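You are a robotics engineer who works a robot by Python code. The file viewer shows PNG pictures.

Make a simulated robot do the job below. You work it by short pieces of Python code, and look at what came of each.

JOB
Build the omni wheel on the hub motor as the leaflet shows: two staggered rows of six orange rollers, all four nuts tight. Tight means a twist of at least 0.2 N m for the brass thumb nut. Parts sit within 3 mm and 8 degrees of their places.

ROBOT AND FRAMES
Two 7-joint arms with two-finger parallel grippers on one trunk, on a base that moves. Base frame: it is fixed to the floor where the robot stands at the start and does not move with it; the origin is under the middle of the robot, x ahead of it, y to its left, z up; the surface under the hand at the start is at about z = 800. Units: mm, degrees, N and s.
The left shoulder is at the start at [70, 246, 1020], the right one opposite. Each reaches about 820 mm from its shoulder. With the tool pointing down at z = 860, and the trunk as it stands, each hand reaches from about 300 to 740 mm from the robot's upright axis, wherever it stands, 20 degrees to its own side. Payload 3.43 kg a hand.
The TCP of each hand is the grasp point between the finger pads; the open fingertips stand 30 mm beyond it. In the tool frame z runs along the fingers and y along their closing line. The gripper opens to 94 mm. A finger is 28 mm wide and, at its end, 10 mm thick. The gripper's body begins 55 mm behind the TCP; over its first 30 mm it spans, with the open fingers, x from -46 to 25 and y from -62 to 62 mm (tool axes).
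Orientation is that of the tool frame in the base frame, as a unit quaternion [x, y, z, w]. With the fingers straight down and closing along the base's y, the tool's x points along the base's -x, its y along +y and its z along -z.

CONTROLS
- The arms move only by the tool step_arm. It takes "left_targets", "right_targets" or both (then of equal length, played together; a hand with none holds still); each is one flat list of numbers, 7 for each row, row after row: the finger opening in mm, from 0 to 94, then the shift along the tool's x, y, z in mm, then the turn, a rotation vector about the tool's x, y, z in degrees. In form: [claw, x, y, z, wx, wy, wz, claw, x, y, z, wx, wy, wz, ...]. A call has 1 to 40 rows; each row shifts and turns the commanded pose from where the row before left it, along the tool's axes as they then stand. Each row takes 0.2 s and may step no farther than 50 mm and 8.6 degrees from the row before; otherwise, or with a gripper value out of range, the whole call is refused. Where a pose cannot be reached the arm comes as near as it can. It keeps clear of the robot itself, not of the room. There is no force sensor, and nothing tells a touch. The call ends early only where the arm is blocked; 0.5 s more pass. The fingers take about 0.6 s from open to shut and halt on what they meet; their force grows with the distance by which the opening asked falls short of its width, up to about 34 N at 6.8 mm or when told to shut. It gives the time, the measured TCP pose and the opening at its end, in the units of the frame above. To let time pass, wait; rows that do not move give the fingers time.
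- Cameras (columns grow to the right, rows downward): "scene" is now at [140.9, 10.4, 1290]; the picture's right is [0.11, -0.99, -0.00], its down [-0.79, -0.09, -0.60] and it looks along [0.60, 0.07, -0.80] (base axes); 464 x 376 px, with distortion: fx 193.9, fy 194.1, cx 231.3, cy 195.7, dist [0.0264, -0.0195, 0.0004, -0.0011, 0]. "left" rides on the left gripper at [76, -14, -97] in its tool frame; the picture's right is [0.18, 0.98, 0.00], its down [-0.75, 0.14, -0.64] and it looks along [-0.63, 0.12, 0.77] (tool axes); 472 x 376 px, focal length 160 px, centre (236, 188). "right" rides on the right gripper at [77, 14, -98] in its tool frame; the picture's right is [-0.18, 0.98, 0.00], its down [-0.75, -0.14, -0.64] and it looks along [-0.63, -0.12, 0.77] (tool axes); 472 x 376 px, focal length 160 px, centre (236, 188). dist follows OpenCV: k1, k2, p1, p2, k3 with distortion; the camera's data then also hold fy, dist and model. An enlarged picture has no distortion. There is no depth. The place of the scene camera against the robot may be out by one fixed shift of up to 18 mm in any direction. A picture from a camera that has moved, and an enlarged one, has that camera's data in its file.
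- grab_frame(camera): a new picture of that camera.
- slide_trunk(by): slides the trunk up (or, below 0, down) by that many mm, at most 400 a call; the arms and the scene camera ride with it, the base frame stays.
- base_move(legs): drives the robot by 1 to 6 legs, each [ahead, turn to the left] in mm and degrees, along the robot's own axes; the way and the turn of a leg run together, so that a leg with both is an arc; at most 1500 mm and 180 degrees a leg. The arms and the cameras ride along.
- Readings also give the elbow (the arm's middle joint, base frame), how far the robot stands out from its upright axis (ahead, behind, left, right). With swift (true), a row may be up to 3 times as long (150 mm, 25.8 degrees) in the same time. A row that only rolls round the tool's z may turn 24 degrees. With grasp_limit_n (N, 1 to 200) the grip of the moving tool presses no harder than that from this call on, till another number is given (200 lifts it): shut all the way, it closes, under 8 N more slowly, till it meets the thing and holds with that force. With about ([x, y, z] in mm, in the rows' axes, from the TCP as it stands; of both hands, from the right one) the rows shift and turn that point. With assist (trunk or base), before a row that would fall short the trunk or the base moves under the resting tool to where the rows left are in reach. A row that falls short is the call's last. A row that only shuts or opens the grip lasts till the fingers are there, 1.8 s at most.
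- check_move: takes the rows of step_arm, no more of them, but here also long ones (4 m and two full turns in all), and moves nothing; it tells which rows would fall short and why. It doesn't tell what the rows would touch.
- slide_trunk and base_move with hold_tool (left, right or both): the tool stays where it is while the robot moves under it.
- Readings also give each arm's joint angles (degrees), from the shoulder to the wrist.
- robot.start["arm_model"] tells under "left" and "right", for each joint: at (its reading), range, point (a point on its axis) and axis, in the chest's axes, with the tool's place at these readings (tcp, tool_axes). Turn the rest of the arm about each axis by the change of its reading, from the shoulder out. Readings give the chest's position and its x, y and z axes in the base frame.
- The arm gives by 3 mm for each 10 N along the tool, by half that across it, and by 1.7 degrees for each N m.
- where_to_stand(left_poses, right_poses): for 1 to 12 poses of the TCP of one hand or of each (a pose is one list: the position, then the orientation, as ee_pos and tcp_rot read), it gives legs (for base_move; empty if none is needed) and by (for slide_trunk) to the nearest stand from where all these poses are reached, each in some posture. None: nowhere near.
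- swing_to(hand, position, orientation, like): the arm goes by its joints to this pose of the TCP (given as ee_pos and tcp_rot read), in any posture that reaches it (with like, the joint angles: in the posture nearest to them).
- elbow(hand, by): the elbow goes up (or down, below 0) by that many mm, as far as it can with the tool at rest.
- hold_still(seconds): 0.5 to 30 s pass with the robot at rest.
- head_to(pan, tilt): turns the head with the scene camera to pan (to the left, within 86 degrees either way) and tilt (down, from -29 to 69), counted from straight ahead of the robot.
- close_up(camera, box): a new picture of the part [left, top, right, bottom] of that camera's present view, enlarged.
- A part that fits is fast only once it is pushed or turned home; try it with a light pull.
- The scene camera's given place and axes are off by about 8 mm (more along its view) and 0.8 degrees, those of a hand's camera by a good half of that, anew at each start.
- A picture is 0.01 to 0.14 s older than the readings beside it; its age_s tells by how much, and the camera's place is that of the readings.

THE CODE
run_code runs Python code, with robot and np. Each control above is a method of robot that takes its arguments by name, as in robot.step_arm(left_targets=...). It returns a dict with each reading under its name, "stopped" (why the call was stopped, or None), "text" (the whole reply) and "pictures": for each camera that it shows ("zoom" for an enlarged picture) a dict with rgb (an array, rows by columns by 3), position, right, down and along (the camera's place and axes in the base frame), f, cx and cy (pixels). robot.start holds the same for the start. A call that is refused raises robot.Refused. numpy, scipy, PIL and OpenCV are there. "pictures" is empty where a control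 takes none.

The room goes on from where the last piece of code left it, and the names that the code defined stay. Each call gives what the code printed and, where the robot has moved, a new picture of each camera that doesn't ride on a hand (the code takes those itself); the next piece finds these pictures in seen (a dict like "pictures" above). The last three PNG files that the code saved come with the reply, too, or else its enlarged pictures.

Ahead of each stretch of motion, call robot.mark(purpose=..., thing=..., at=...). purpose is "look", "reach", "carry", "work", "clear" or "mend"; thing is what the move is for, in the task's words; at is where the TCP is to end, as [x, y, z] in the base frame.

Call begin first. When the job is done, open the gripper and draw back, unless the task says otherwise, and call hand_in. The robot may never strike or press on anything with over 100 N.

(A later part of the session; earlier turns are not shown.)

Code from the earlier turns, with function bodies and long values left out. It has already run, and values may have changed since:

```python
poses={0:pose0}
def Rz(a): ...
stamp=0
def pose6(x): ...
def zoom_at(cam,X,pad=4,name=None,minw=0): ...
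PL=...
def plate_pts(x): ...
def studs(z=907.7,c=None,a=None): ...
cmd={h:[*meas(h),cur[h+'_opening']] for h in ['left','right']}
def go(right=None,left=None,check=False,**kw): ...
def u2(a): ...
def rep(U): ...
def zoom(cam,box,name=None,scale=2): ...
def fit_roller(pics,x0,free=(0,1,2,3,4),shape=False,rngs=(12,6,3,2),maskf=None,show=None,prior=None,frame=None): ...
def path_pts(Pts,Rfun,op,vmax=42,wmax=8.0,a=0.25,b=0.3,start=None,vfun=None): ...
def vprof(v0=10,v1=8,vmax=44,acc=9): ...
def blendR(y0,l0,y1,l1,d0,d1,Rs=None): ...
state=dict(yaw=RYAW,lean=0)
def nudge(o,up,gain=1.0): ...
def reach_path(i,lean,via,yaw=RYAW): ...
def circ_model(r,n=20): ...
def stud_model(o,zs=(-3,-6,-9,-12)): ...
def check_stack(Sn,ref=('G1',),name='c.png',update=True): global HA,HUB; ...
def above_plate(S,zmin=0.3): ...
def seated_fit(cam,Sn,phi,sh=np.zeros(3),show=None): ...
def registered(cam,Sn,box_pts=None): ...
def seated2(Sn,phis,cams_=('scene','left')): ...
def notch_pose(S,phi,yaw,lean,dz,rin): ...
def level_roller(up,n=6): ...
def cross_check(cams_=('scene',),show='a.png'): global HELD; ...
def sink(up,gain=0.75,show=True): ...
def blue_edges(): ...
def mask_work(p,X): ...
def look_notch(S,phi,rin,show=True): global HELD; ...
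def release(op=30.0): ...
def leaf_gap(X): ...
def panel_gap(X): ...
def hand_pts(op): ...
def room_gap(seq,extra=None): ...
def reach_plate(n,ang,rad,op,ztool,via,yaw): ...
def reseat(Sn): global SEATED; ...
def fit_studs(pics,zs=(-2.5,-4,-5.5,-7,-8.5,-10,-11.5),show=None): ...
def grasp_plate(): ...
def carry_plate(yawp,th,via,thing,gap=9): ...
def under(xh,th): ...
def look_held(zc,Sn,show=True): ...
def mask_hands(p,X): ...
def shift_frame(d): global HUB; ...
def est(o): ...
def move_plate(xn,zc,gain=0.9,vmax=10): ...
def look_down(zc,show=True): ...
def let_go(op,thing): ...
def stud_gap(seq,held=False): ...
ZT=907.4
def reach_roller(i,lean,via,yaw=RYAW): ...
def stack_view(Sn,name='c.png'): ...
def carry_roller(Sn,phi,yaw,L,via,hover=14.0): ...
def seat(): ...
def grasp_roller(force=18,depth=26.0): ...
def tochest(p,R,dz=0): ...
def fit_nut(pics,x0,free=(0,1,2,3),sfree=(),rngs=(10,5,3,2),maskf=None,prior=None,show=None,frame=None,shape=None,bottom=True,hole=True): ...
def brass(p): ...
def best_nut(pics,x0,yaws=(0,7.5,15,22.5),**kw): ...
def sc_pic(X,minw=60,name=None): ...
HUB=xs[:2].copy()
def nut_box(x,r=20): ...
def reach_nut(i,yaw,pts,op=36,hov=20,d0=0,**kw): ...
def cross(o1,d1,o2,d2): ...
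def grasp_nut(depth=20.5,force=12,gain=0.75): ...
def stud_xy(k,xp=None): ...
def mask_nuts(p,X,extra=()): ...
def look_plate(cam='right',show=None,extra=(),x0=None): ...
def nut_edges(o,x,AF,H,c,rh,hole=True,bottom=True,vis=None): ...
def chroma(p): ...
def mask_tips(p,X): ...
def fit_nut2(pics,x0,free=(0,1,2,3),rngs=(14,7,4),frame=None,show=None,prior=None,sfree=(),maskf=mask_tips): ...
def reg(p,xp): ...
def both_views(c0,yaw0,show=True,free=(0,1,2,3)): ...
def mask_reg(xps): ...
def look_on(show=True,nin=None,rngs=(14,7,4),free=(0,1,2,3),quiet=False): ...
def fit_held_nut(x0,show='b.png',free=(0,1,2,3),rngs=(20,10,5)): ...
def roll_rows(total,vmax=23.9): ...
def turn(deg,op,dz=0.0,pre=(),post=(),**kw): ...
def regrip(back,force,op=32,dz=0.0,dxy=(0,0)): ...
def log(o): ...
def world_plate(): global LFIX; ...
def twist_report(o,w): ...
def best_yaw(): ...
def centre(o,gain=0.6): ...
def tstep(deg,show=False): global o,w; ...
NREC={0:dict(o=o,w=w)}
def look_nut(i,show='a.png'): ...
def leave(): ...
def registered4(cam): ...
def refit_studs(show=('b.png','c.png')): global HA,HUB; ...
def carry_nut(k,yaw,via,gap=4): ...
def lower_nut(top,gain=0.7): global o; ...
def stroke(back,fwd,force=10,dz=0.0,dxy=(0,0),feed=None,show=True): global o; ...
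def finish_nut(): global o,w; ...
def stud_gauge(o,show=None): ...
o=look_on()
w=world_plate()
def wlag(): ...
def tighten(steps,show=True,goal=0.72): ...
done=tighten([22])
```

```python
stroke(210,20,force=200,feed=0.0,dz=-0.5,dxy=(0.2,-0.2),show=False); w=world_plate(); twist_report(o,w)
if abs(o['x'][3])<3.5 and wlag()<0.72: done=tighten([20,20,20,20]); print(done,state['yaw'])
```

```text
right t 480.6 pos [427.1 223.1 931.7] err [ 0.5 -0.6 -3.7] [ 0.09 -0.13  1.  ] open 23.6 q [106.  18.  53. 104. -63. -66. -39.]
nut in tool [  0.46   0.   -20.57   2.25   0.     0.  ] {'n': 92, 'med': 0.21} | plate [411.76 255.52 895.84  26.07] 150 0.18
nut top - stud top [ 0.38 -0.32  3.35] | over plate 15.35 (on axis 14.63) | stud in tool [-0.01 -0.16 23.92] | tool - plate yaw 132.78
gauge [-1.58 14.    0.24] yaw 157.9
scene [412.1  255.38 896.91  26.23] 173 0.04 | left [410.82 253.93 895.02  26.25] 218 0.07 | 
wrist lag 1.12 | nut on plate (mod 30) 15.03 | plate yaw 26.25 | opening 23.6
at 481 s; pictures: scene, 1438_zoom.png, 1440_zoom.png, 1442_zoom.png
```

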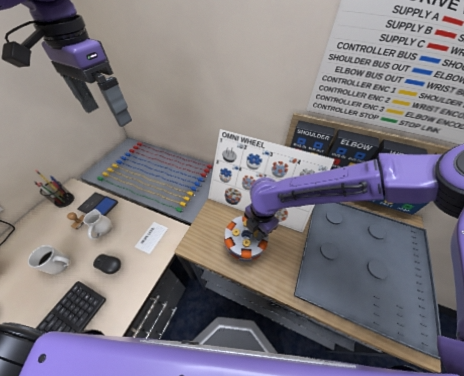

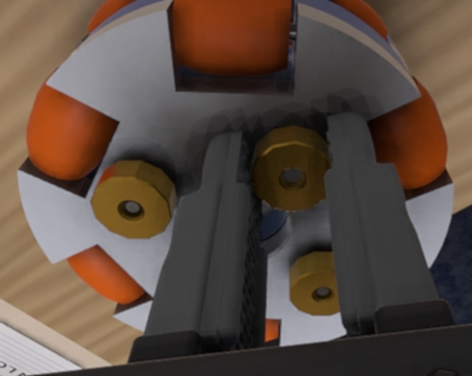

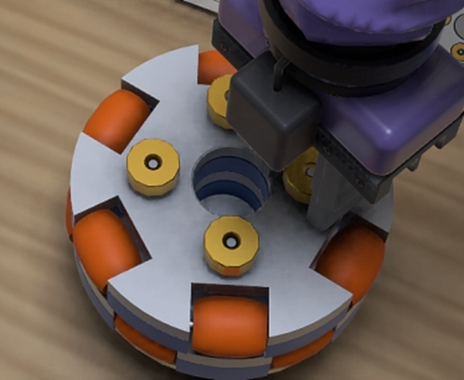

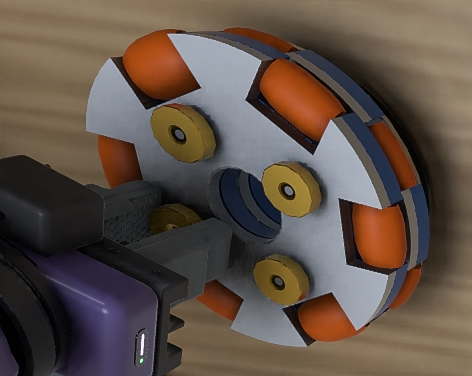

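```python
sp=finish_nut()
def hop(k,yaw_near):
    global o,w
    p0,R0,_=cmd['right']; r=NREC[k]; yn=r['o']['ty']-r['o']['xp'][3]+r['o']['x'][3]+w[1][3]
    yaw=yaw_near+(yn-yaw_near+15)%30-15
    R=poses[stamp]['right'][1]; here=R@(o['x'][:3]*[1,-1,-1]-[-0.3,0,20.7])
    p1=p0+here*[0.7,0.7,0.8]+(stud_xy(k)-stud_xy(state['k']))
    y0=state['yaw']
    seq=path_pts([p0+[0,0,14],p0+[0,0,27]+(p1-p0)*0.1,p1+[0,0,27]-(p1-p0)*0.1,p1+[0,0,14],p1],blendR(y0,0,yaw,0,4,12),36,vfun=vprof(v0=7,v1=4,acc=6,vmax=20))
    low=min(p_[2]-p0[2] for p_,_,_ in seq if min(np.linalg.norm((p_-p0)[:2]),np.linalg.norm((p_-p1)[:2]))>3.5)
    rr=go(seq,check=True); print('lift',round(low,1)); assert 'every row is in reach' in rr['text'] and low>14
    robot.mark(purpose='reach',thing='brass thumb nut',at=list(map(float,p1)))
    go(seq); state.update(yaw=yaw,k=k); state['nin']=np.array([0,0,-20.7,0,0,0]); o=look_on(rngs=(24,12,6,4)); w=world_plate(); twist_report(o,w); print('gauge',np.round(stud_gauge(o),2))
hop(2,180)
```

```text
right t 481.2 pos [427.3 223.2 931.5] err [ 0.7 -0.5 -3.9] [ 0.09 -0.13  0.31] open 36.2 q [106.  18.  53. 104. -63. -66. -38.]
nut in tool [  0.45  -0.14 -20.12   2.77   0.     0.  ] {'n': 109, 'med': 0.22} | plate [411.65 255.2  895.41  26.13] 131 0.15
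nut top - stud top [ 0.51 -0.43  3.72] | over plate 15.72 (on axis 14.76) | stud in tool [-0.19 -0.06 23.84] | tool - plate yaw 132.03
scene [411.77 255.21 897.35  26.23] 173 0.03 | left [410.78 254.1  894.79  26.26] 216 0.07 | 
wrist lag 0.38 | nut on plate (mod 30) 14.80 | plate yaw 26.26 | opening 36.2
spring of the wrist 0.75 -> 0.44 N m gauge [-1.65 13.    0.17]
7 rows: every row is in reach
lift 23.2
right t 483.1 pos [442.1 272.  931.7] err [-1.   0.2 -4.2] [-0.11  0.    0.03] open 36.2 q [100.  12.  59.  91. -60. -72. -61.]
nut in tool [  1.29  -0.92 -21.07   0.04   0.     0.  ] {'n': 99, 'med': 0.2} | plate [411.75 254.72 895.11  26.29] 145 0.14
nut top - stud top [ 0.51 -0.12  3.67] | over plate 15.67 (on axis 14.89) | stud in tool [ 0.77  0.81 24.74] | tool - plate yaw 152.13
scene [411.75 255.09 896.16  26.2 ] 205 0.05 | left [410.79 253.9  894.79  26.26] 190 0.06 | 
wrist lag 0.03 | nut on plate (mod 30) 2.18 | plate yaw 26.26 | opening 36.2
gauge [-1.74 24.    0.24]
at 483 s; pictures: scene, a.png, b.png
```

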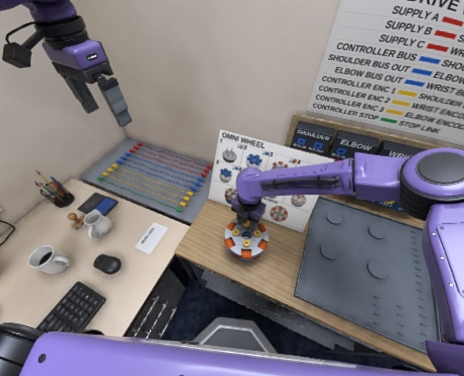

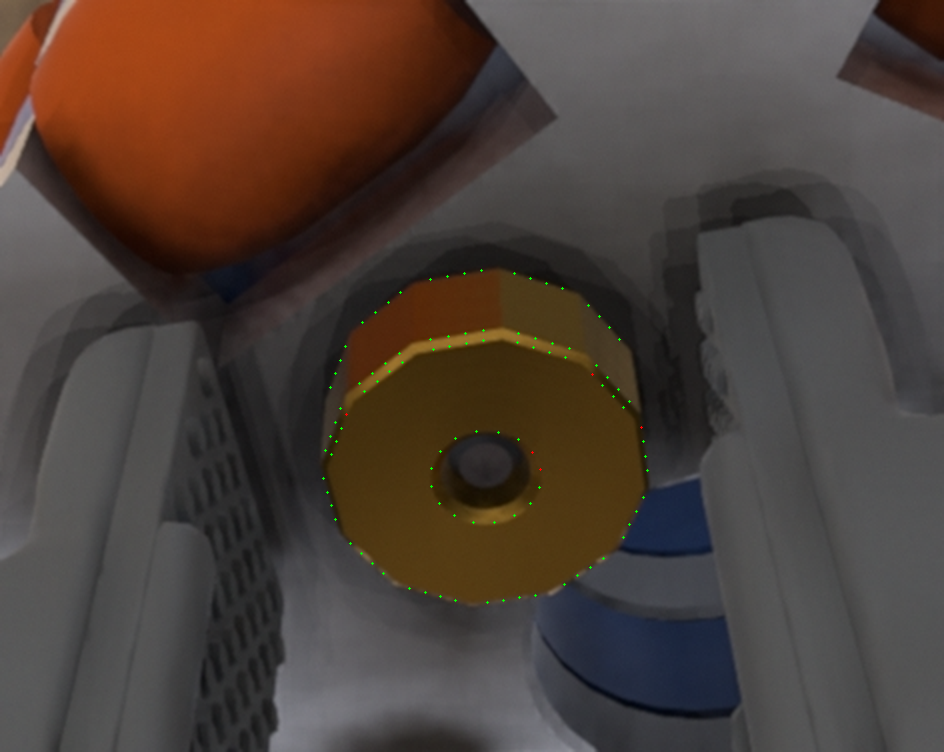

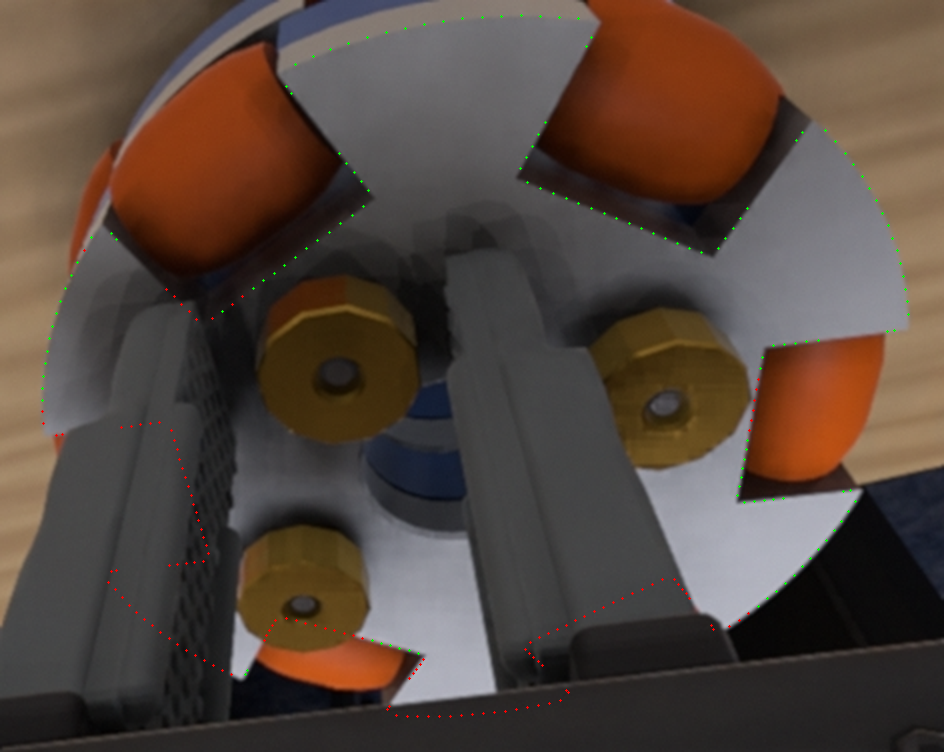

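```python
def retighten(steps):
    global o,w
    p0,R0,_=cmd['right']; p1=p0+np.r_[centre(o,0.6),0]
    robot.mark(purpose='work',thing='brass thumb nut',at=list(map(float,p1)))
    l0=(o['ty']-o['xp'][3]+o['x'][3])%30
    turn(steps[0],0,pre=[(p1,R0,32),(p1,R0,0)],grasp_limit_n=200)
    state['nin']=np.array([0,0,-20.7,0,0,0]); state['nin']=best_yaw(); o=look_on(); w=world_plate(); twist_report(o,w); print('gauge',np.round(stud_gauge(o),2))
    if abs((o['x'][3]+5)%30-5)<3.5 and wlag()<0.72 and o['ok']: print(tighten(steps[1:]),state['yaw'])
retighten([20,20,20,20])
```

```text
right t 484.8 pos [443.9 272.3 932.1] err [ 0.1  1.1 -3.8] [ 0.18 -0.27  0.54] open 23.3 q [102.  11.  56.  91. -58. -69. -43.]
nut in tool [ -0.09   0.   -20.7  -10.73   0.     0.  ] {'n': 87, 'med': 0.21} | plate [411.28 255.38 895.38  26.19] 150 0.17
nut top - stud top [ 0.41 -0.26  3.63] | over plate 15.63 (on axis 14.92) | stud in tool [-0.57 -0.08 24.33] | tool - plate yaw 132.71
scene [411.87 255.1  895.79  26.23] 216 0.04 | left [410.98 253.89 894.68  26.28] 188 0.06 | 
wrist lag 0.63 | nut on plate (mod 30) 1.99 | plate yaw 26.28 | opening 23.3
gauge [-1.75 23.    0.25]
at 485 s; pictures: scene, a.png, b.png
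```

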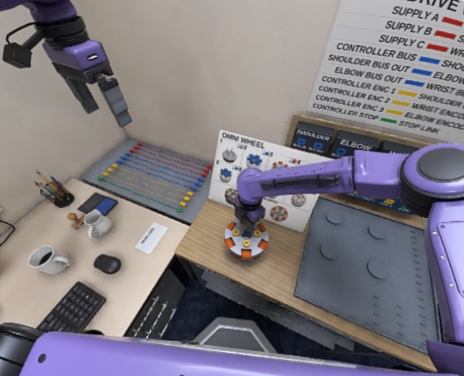

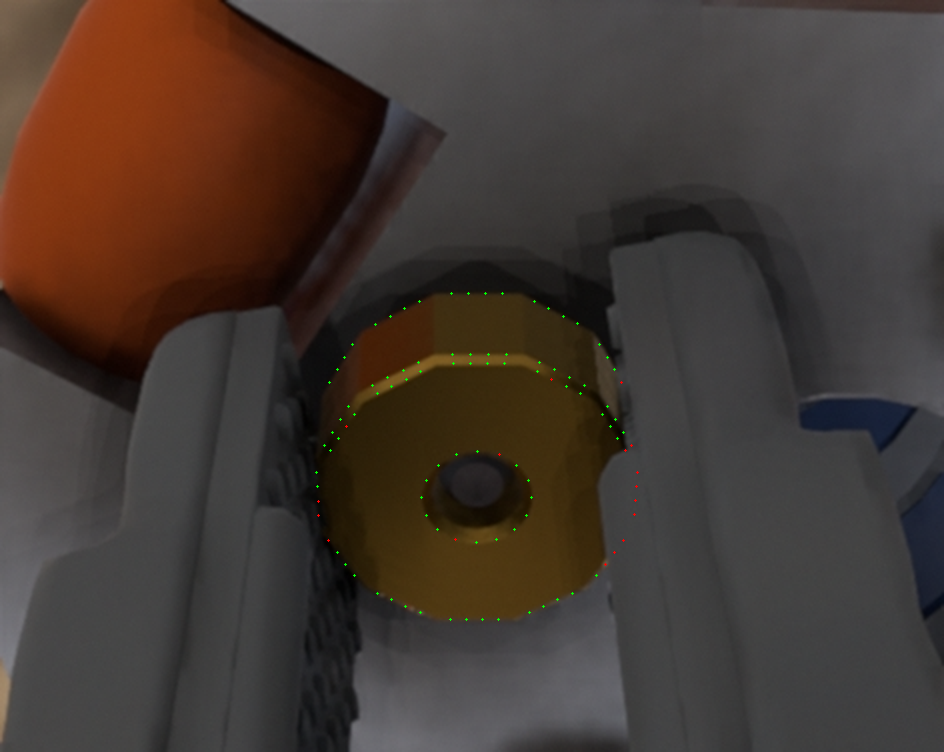

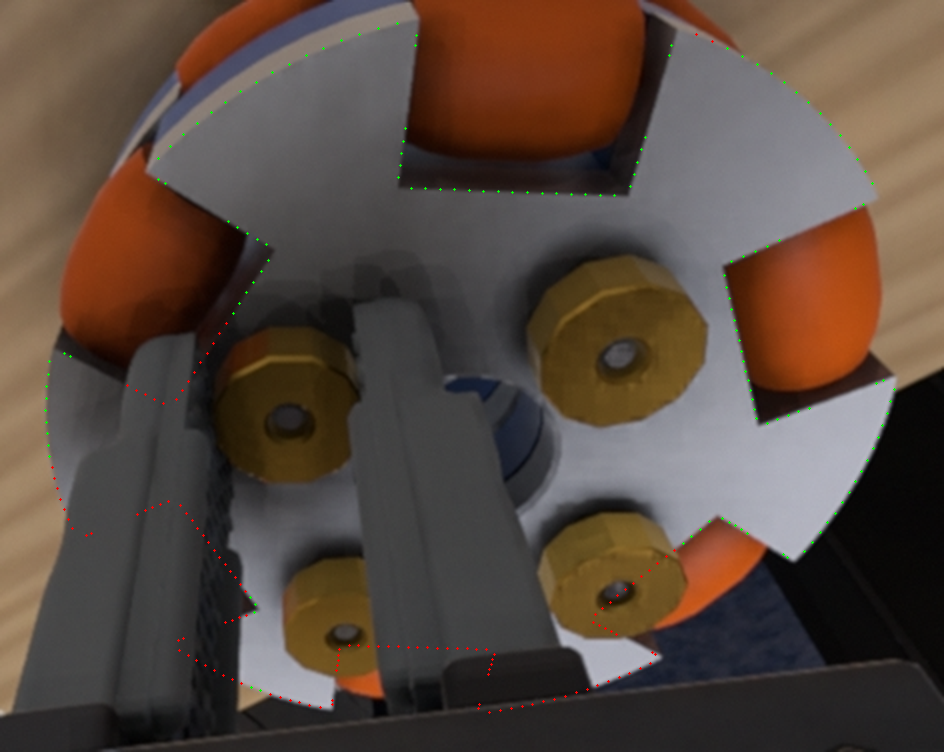

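```python
sp=finish_nut()
hop(0,state['yaw']+10)
assert o['ok'] and np.abs(o['x'][:2]).max()<3.5 and -24<o['x'][2]<-17
retighten([15,20,20,20])
```

```text
right t 485.5 pos [444.  272.4 931.9] err [ 0.2  1.2 -4. ] [ 0.2  -0.16  0.18] open 36.3 q [102.  11.  56.  91. -58. -69. -42.]
nut in tool [  0.03  -0.14 -20.22 -10.3    0.     0.  ] {'n': 100, 'med': 0.21} | plate [411.55 255.72 895.79  26.3 ] 169 0.17
nut top - stud top [ 0.57 -0.36  3.98] | over plate 15.98 (on axis 15.00) | stud in tool [-0.64  0.04 24.2 ] | tool - plate yaw 132.17
scene [411.84 255.18 895.77  26.23] 213 0.04 | left [410.9  254.   894.7   26.28] 186 0.06 | 
wrist lag 0.09 | nut on plate (mod 30) 1.87 | plate yaw 26.28 | opening 36.3
spring of the wrist 0.55 -> 0.32 N m gauge [-1.81 23.    0.22]
8 rows: every row is in reach
lift 22.8
right t 487.6 pos [380.3 238.4 933.2] err [ 0.7 -0.3 -3.1] [ 0.34 -0.23  0.17] open 36.3 q [104.  15.  56. 107. -66. -67. -49.]
nut in tool [ -0.84   1.34 -20.68   0.26   0.     0.  ] {'n': 103, 'med': 0.25} | plate [411.98 255.2  895.78  26.23] 198 0.21
nut top - stud top [ 0.53 -0.34  3.82] | over plate 15.82 (on axis 14.97) | stud in tool [-1.4  -1.65 24.5 ] | tool - plate yaw 152.19
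scene [411.84 255.24 897.79  26.25] 100 0.05 | left [410.8  254.01 894.79  26.3 ] 188 0.06 | 
wrist lag 0.26 | nut on plate (mod 30) 2.45 | plate yaw 26.30 | opening 36.3
gauge [-1.76 24.    0.34]
right t 489.4 pos [378.5 238.4 932.7] err [-0.7 -1.1 -3.6] [ 0.18 -0.37  0.79] open 23.4 q [106.  13.  55. 107. -65. -66. -35.]
nut in tool [  0.71  -0.05 -20.1   14.31   0.     0.  ] {'n': 89, 'med': 0.19} | plate [411.35 254.57 895.83  26.29] 200 0.16
nut top - stud top [ 0.5  -0.44  4.02] | over plate 16.02 (on axis 15.08) | stud in tool [ 0.09 -0.22 24.12] | tool - plate yaw 137.70
scene [412.17 255.09 896.96  26.4 ] 102 0.04 | left [411.02 253.61 894.68  26.46] 181 0.07 | 
wrist lag 0.93 | nut on plate (mod 30) 2.01 | plate yaw 26.46 | opening 23.4
gauge [-1.78 24.    0.31]
at 489 s; pictures: scene, a.png, b.png
```

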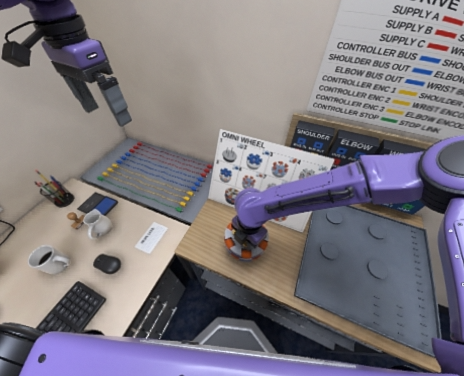

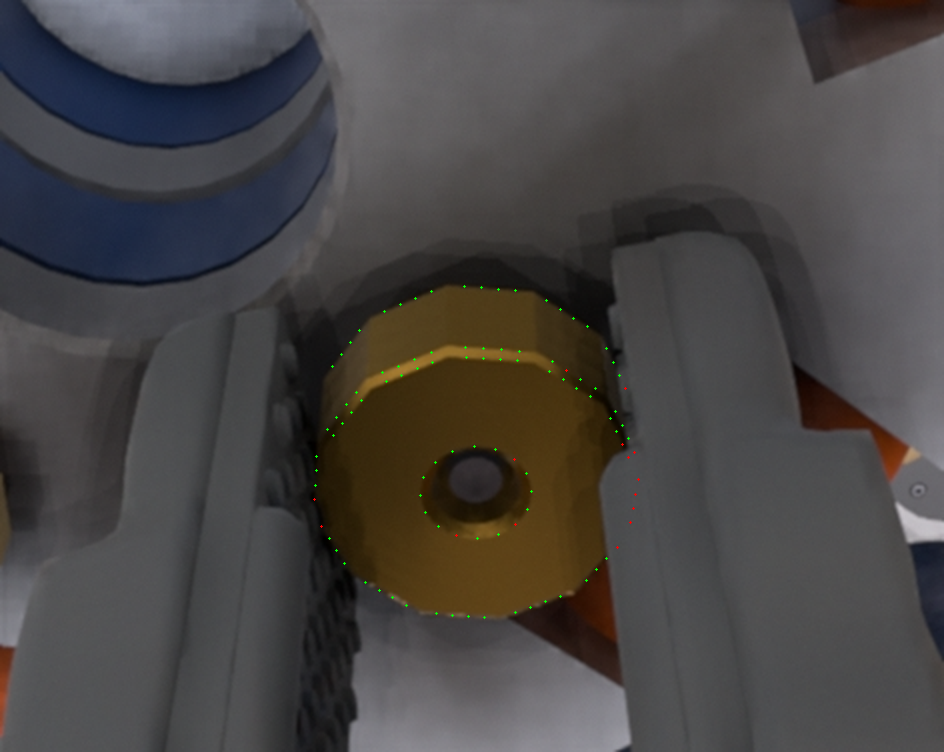

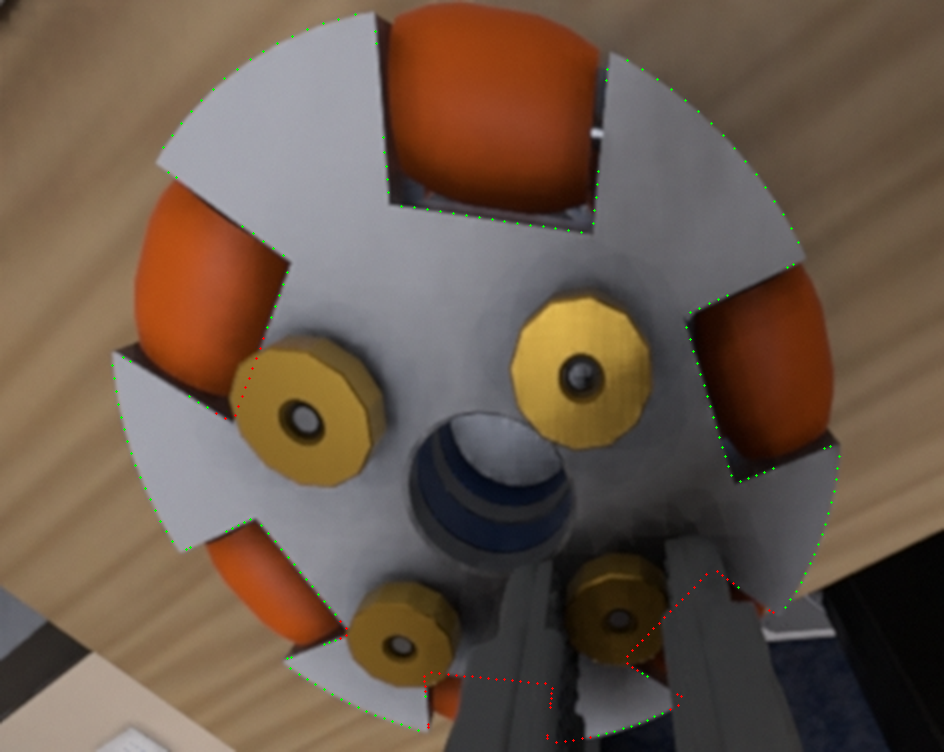

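```python
sp=finish_nut()
p0,R0,_=cmd['right']; pe=np.array([450,60,1060.])
seq=path_pts([p0+[0,0,22],p0+[3,-6,70],pe],blendR(state['yaw'],0,state['yaw']-15,0,30,5),lambda l:36 if l<40 else 70,vfun=vprof(v0=8,v1=8,acc=8))
r=go(seq,check=True); assert 'every row is in reach' in r['text']
robot.mark(purpose='clear',thing='omni wheel',at=list(map(float,pe)))
go(seq)
bx=np.r_[plate_pts(PL['S4']),plate_pts([*HUB,800,0,0,0]),studs(ZT+8)]
for cam,nm in(('scene','a.png'),('left','b.png'),('right','c.png')):
    try: zoom_at(cam,bx,pad=4,name=nm)
    except Exception as e: print(cam,e)
```

```text
right t 490.0 pos [379.5 239.  931.9] err [ 0.3 -0.5 -4.4] [ 0.31 -0.28  0.22] open 35.6 q [106.  13.  55. 107. -65. -66. -35.]
nut in tool [ -0.48   0.63 -20.07 -14.92   0.     0.  ] {'n': 93, 'med': 0.24} | plate [411.06 255.15 895.78  26.37] 198 0.17
nut top - stud top [ 0.42 -0.4   3.78] | over plate 15.78 (on axis 14.99) | stud in tool [-1.01 -0.88 23.86] | tool - plate yaw 137.12
scene [411.59 255.25 897.48  26.39] 102 0.04 | left [410.62 254.09 894.83  26.45] 184 0.07 | 
wrist lag 0.35 | nut on plate (mod 30) 2.20 | plate yaw 26.45 | opening 35.6
spring of the wrist 0.57 -> 0.34 N m gauge [-1.74 24.    0.34]
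11 rows: every row is in reach
right t 492.7 pos [ 449.1   60.1 1056.3] err [-0.9  0.1 -3.7] [ 0.41 -0.24  0.2 ] open 69.6 q [132.  56.  46. 130. -53. -83. -37.]
at 493 s; pictures: scene, a.png, b.png, c.png
```

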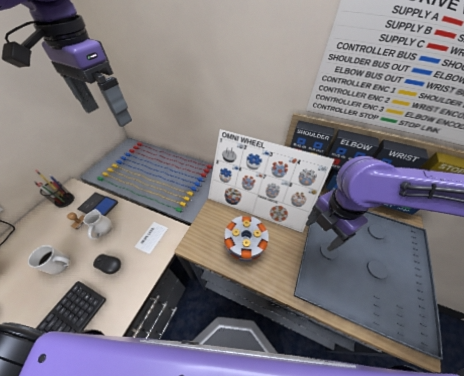

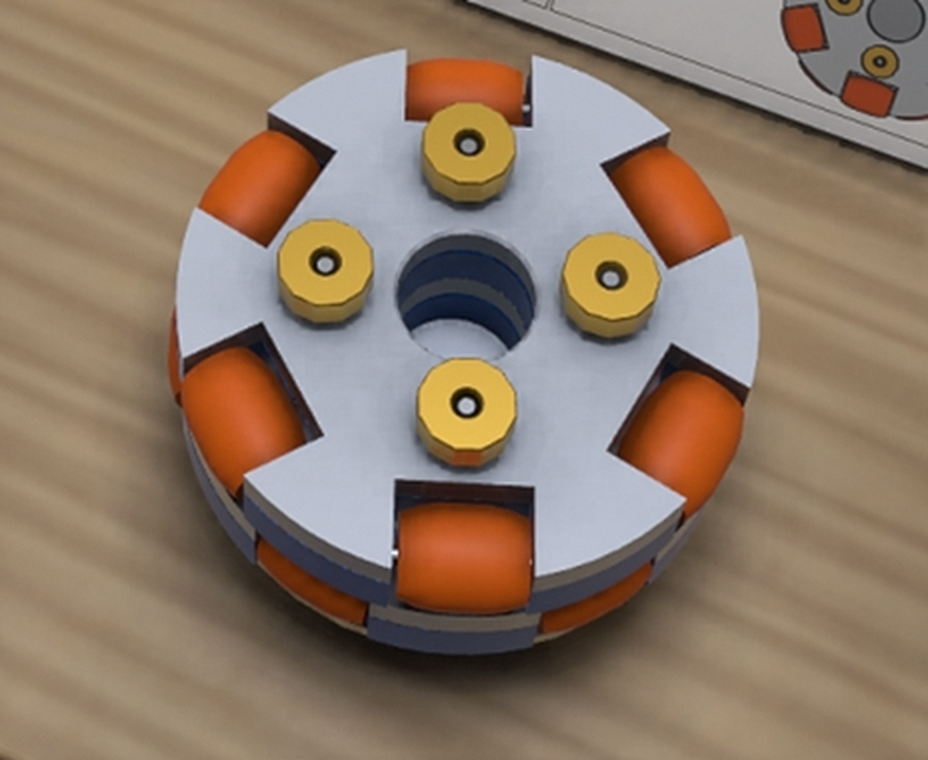

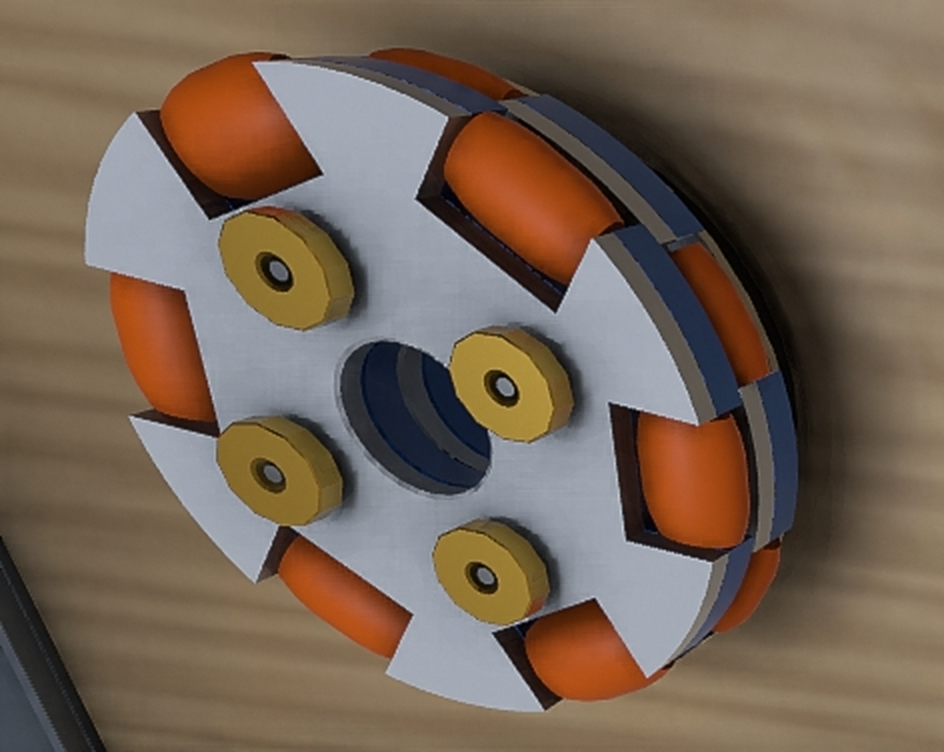

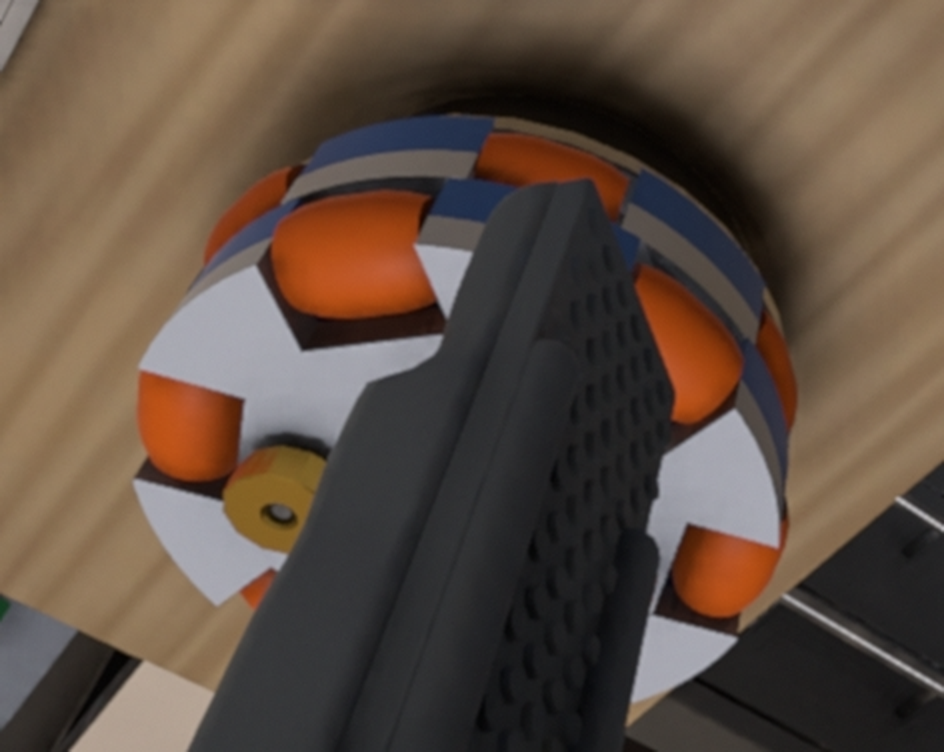

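```python
pics=[registered4(c) for c in('scene','left')]
for k in range(4):
    s=stud_xy(k); x,info=best_nut(pics,[s[0],s[1],910.3,0,0,0],free=(0,1,2,3),rngs=(5,3,2),hole=False); print('nut',k,'off axis',(x[:2]-s[:2]).round(2),'top over plate %.2f'%(x[2]-895.4),info)
S=PL['S4']
def above_top(p,X):
    o_=p['position']; ok=mask_nuts(p,X,[stud_xy(k)+[0,0,3] for k in range(4)]); t,R=pose6(S)
    for z in (895.4,890,885):
        Q=(o_+(X-o_)*((z-o_[2])/(X[:,2]-o_[2]))[:,None]-t)@R; r=np.hypot(Q[:,0],Q[:,1]); a=np.radians((np.degrees(np.arctan2(Q[:,1],Q[:,0]))+30)%60-30)
        ok&=(X[:,2]>z)|(r>75.5)|((r*np.cos(a)>50.7)&(np.abs(r*np.sin(a))<16.4))
    return ok&(X[:,2]>880)
for phi in S[3]+np.arange(6)*60:
    c=np.array(S[:3])+64*u2(phi)+[0,0,-13.6]
    x,info=fit_roller(pics,[*c,phi+90,0],rngs=(5,3,2),maskf=above_top,prior=[3,3,3,1,1]); v=Rz(-phi)@(x[:3]-c); print('roller %.0f off'%phi,v.round(1),'yaw %.1f pitch %.1f'%(x[3]-phi-90,x[4]),info)
zoom('scene',[200,120,345,240],'a.png'); zoom('scene',[280,185,464,370],'b.png');
```

```text
scene [411.68 255.41 897.13  26.39  -0.13   0.13] 256 0.04
left [412.29 254.46 895.25  26.43  -0.06  -0.06] 246 0.07
nut 0 off axis [ 0.2  -0.32] top over plate 14.65 {'n': 93, 'med': 0.29}
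nut 1 off axis [-0.03 -0.08] top over plate 14.99 {'n': 93, 'med': 0.25}
nut 2 off axis [ 0.03 -0.15] top over plate 14.73 {'n': 91, 'med': 0.17}
nut 3 off axis [-0.02  0.11] top over plate 15.13 {'n': 93, 'med': 0.21}
roller 27 off [-0.6  1.  -0.2] yaw 0.2 pitch -0.3 {'n': 84, 'med': 0.149}
roller 87 off [-0.3  0.7 -0.3] yaw 0.4 pitch -1.0 {'n': 91, 'med': 0.143}
roller 147 off [-0.2  0.  -0.3] yaw -0.2 pitch -0.1 {'n': 105, 'med': 0.167}
roller 207 off [-0.3  0.5 -0. ] yaw 0.5 pitch 0.3 {'n': 95, 'med': 0.113}
roller 267 off [-0.7 -0.4 -0. ] yaw 0.0 pitch 1.1 {'n': 91, 'med': 0.131}
roller 327 off [-0.5  0.7 -0.3] yaw -0.0 pitch -0.1 {'n': 74, 'med': 0.105}
at 493 s; pictures: a.png, b.png
```

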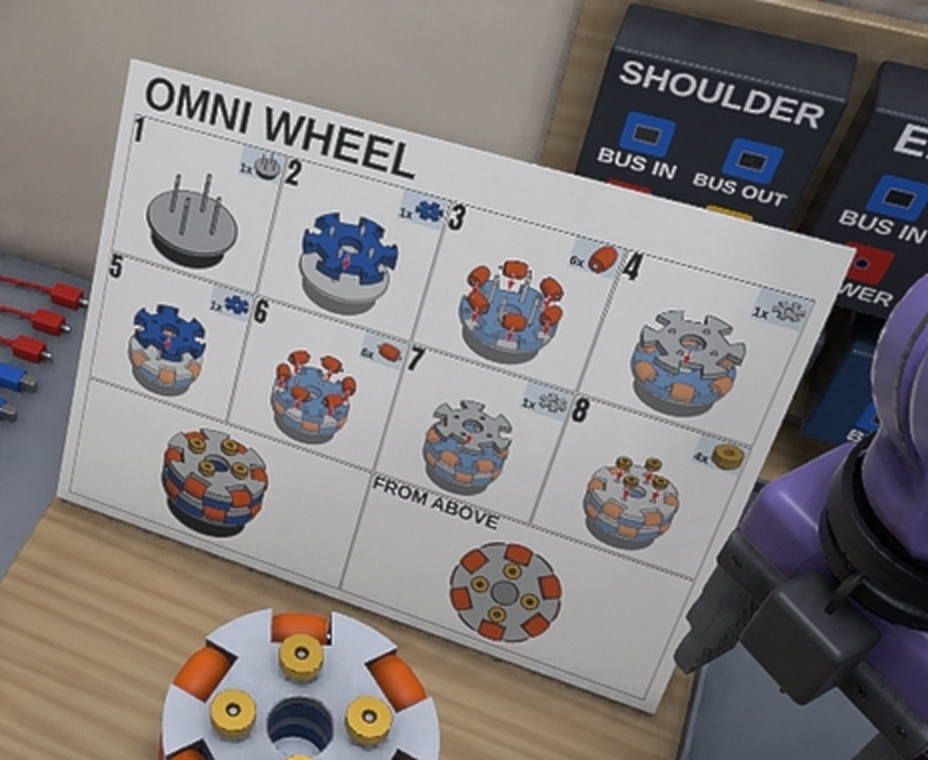

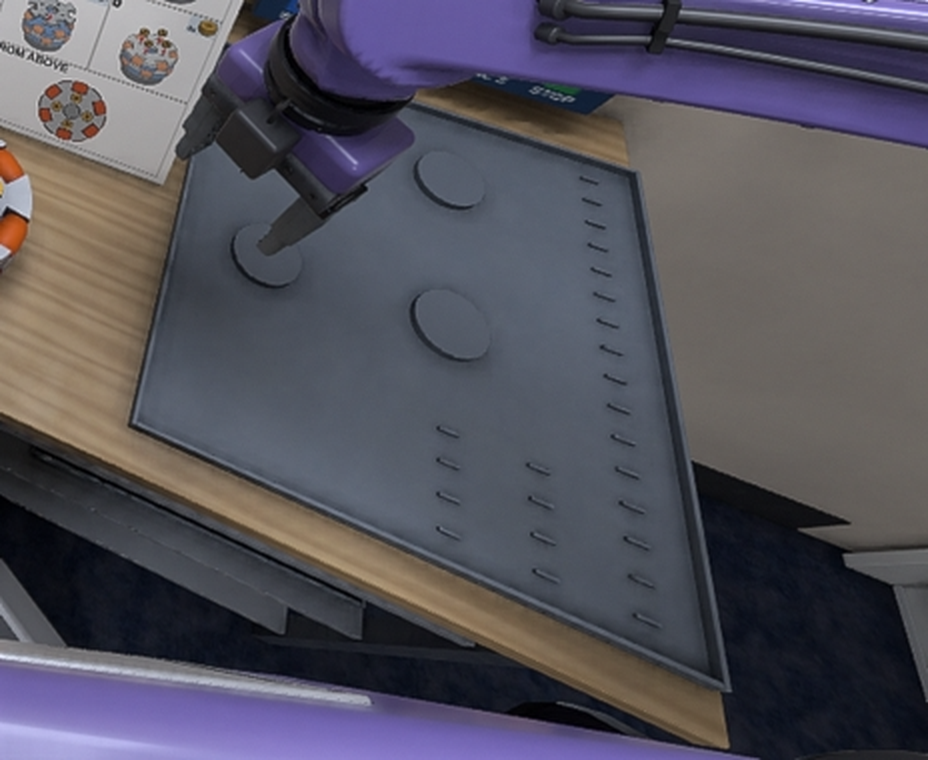

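Request:
hand_in()

```text
Handed in.
```

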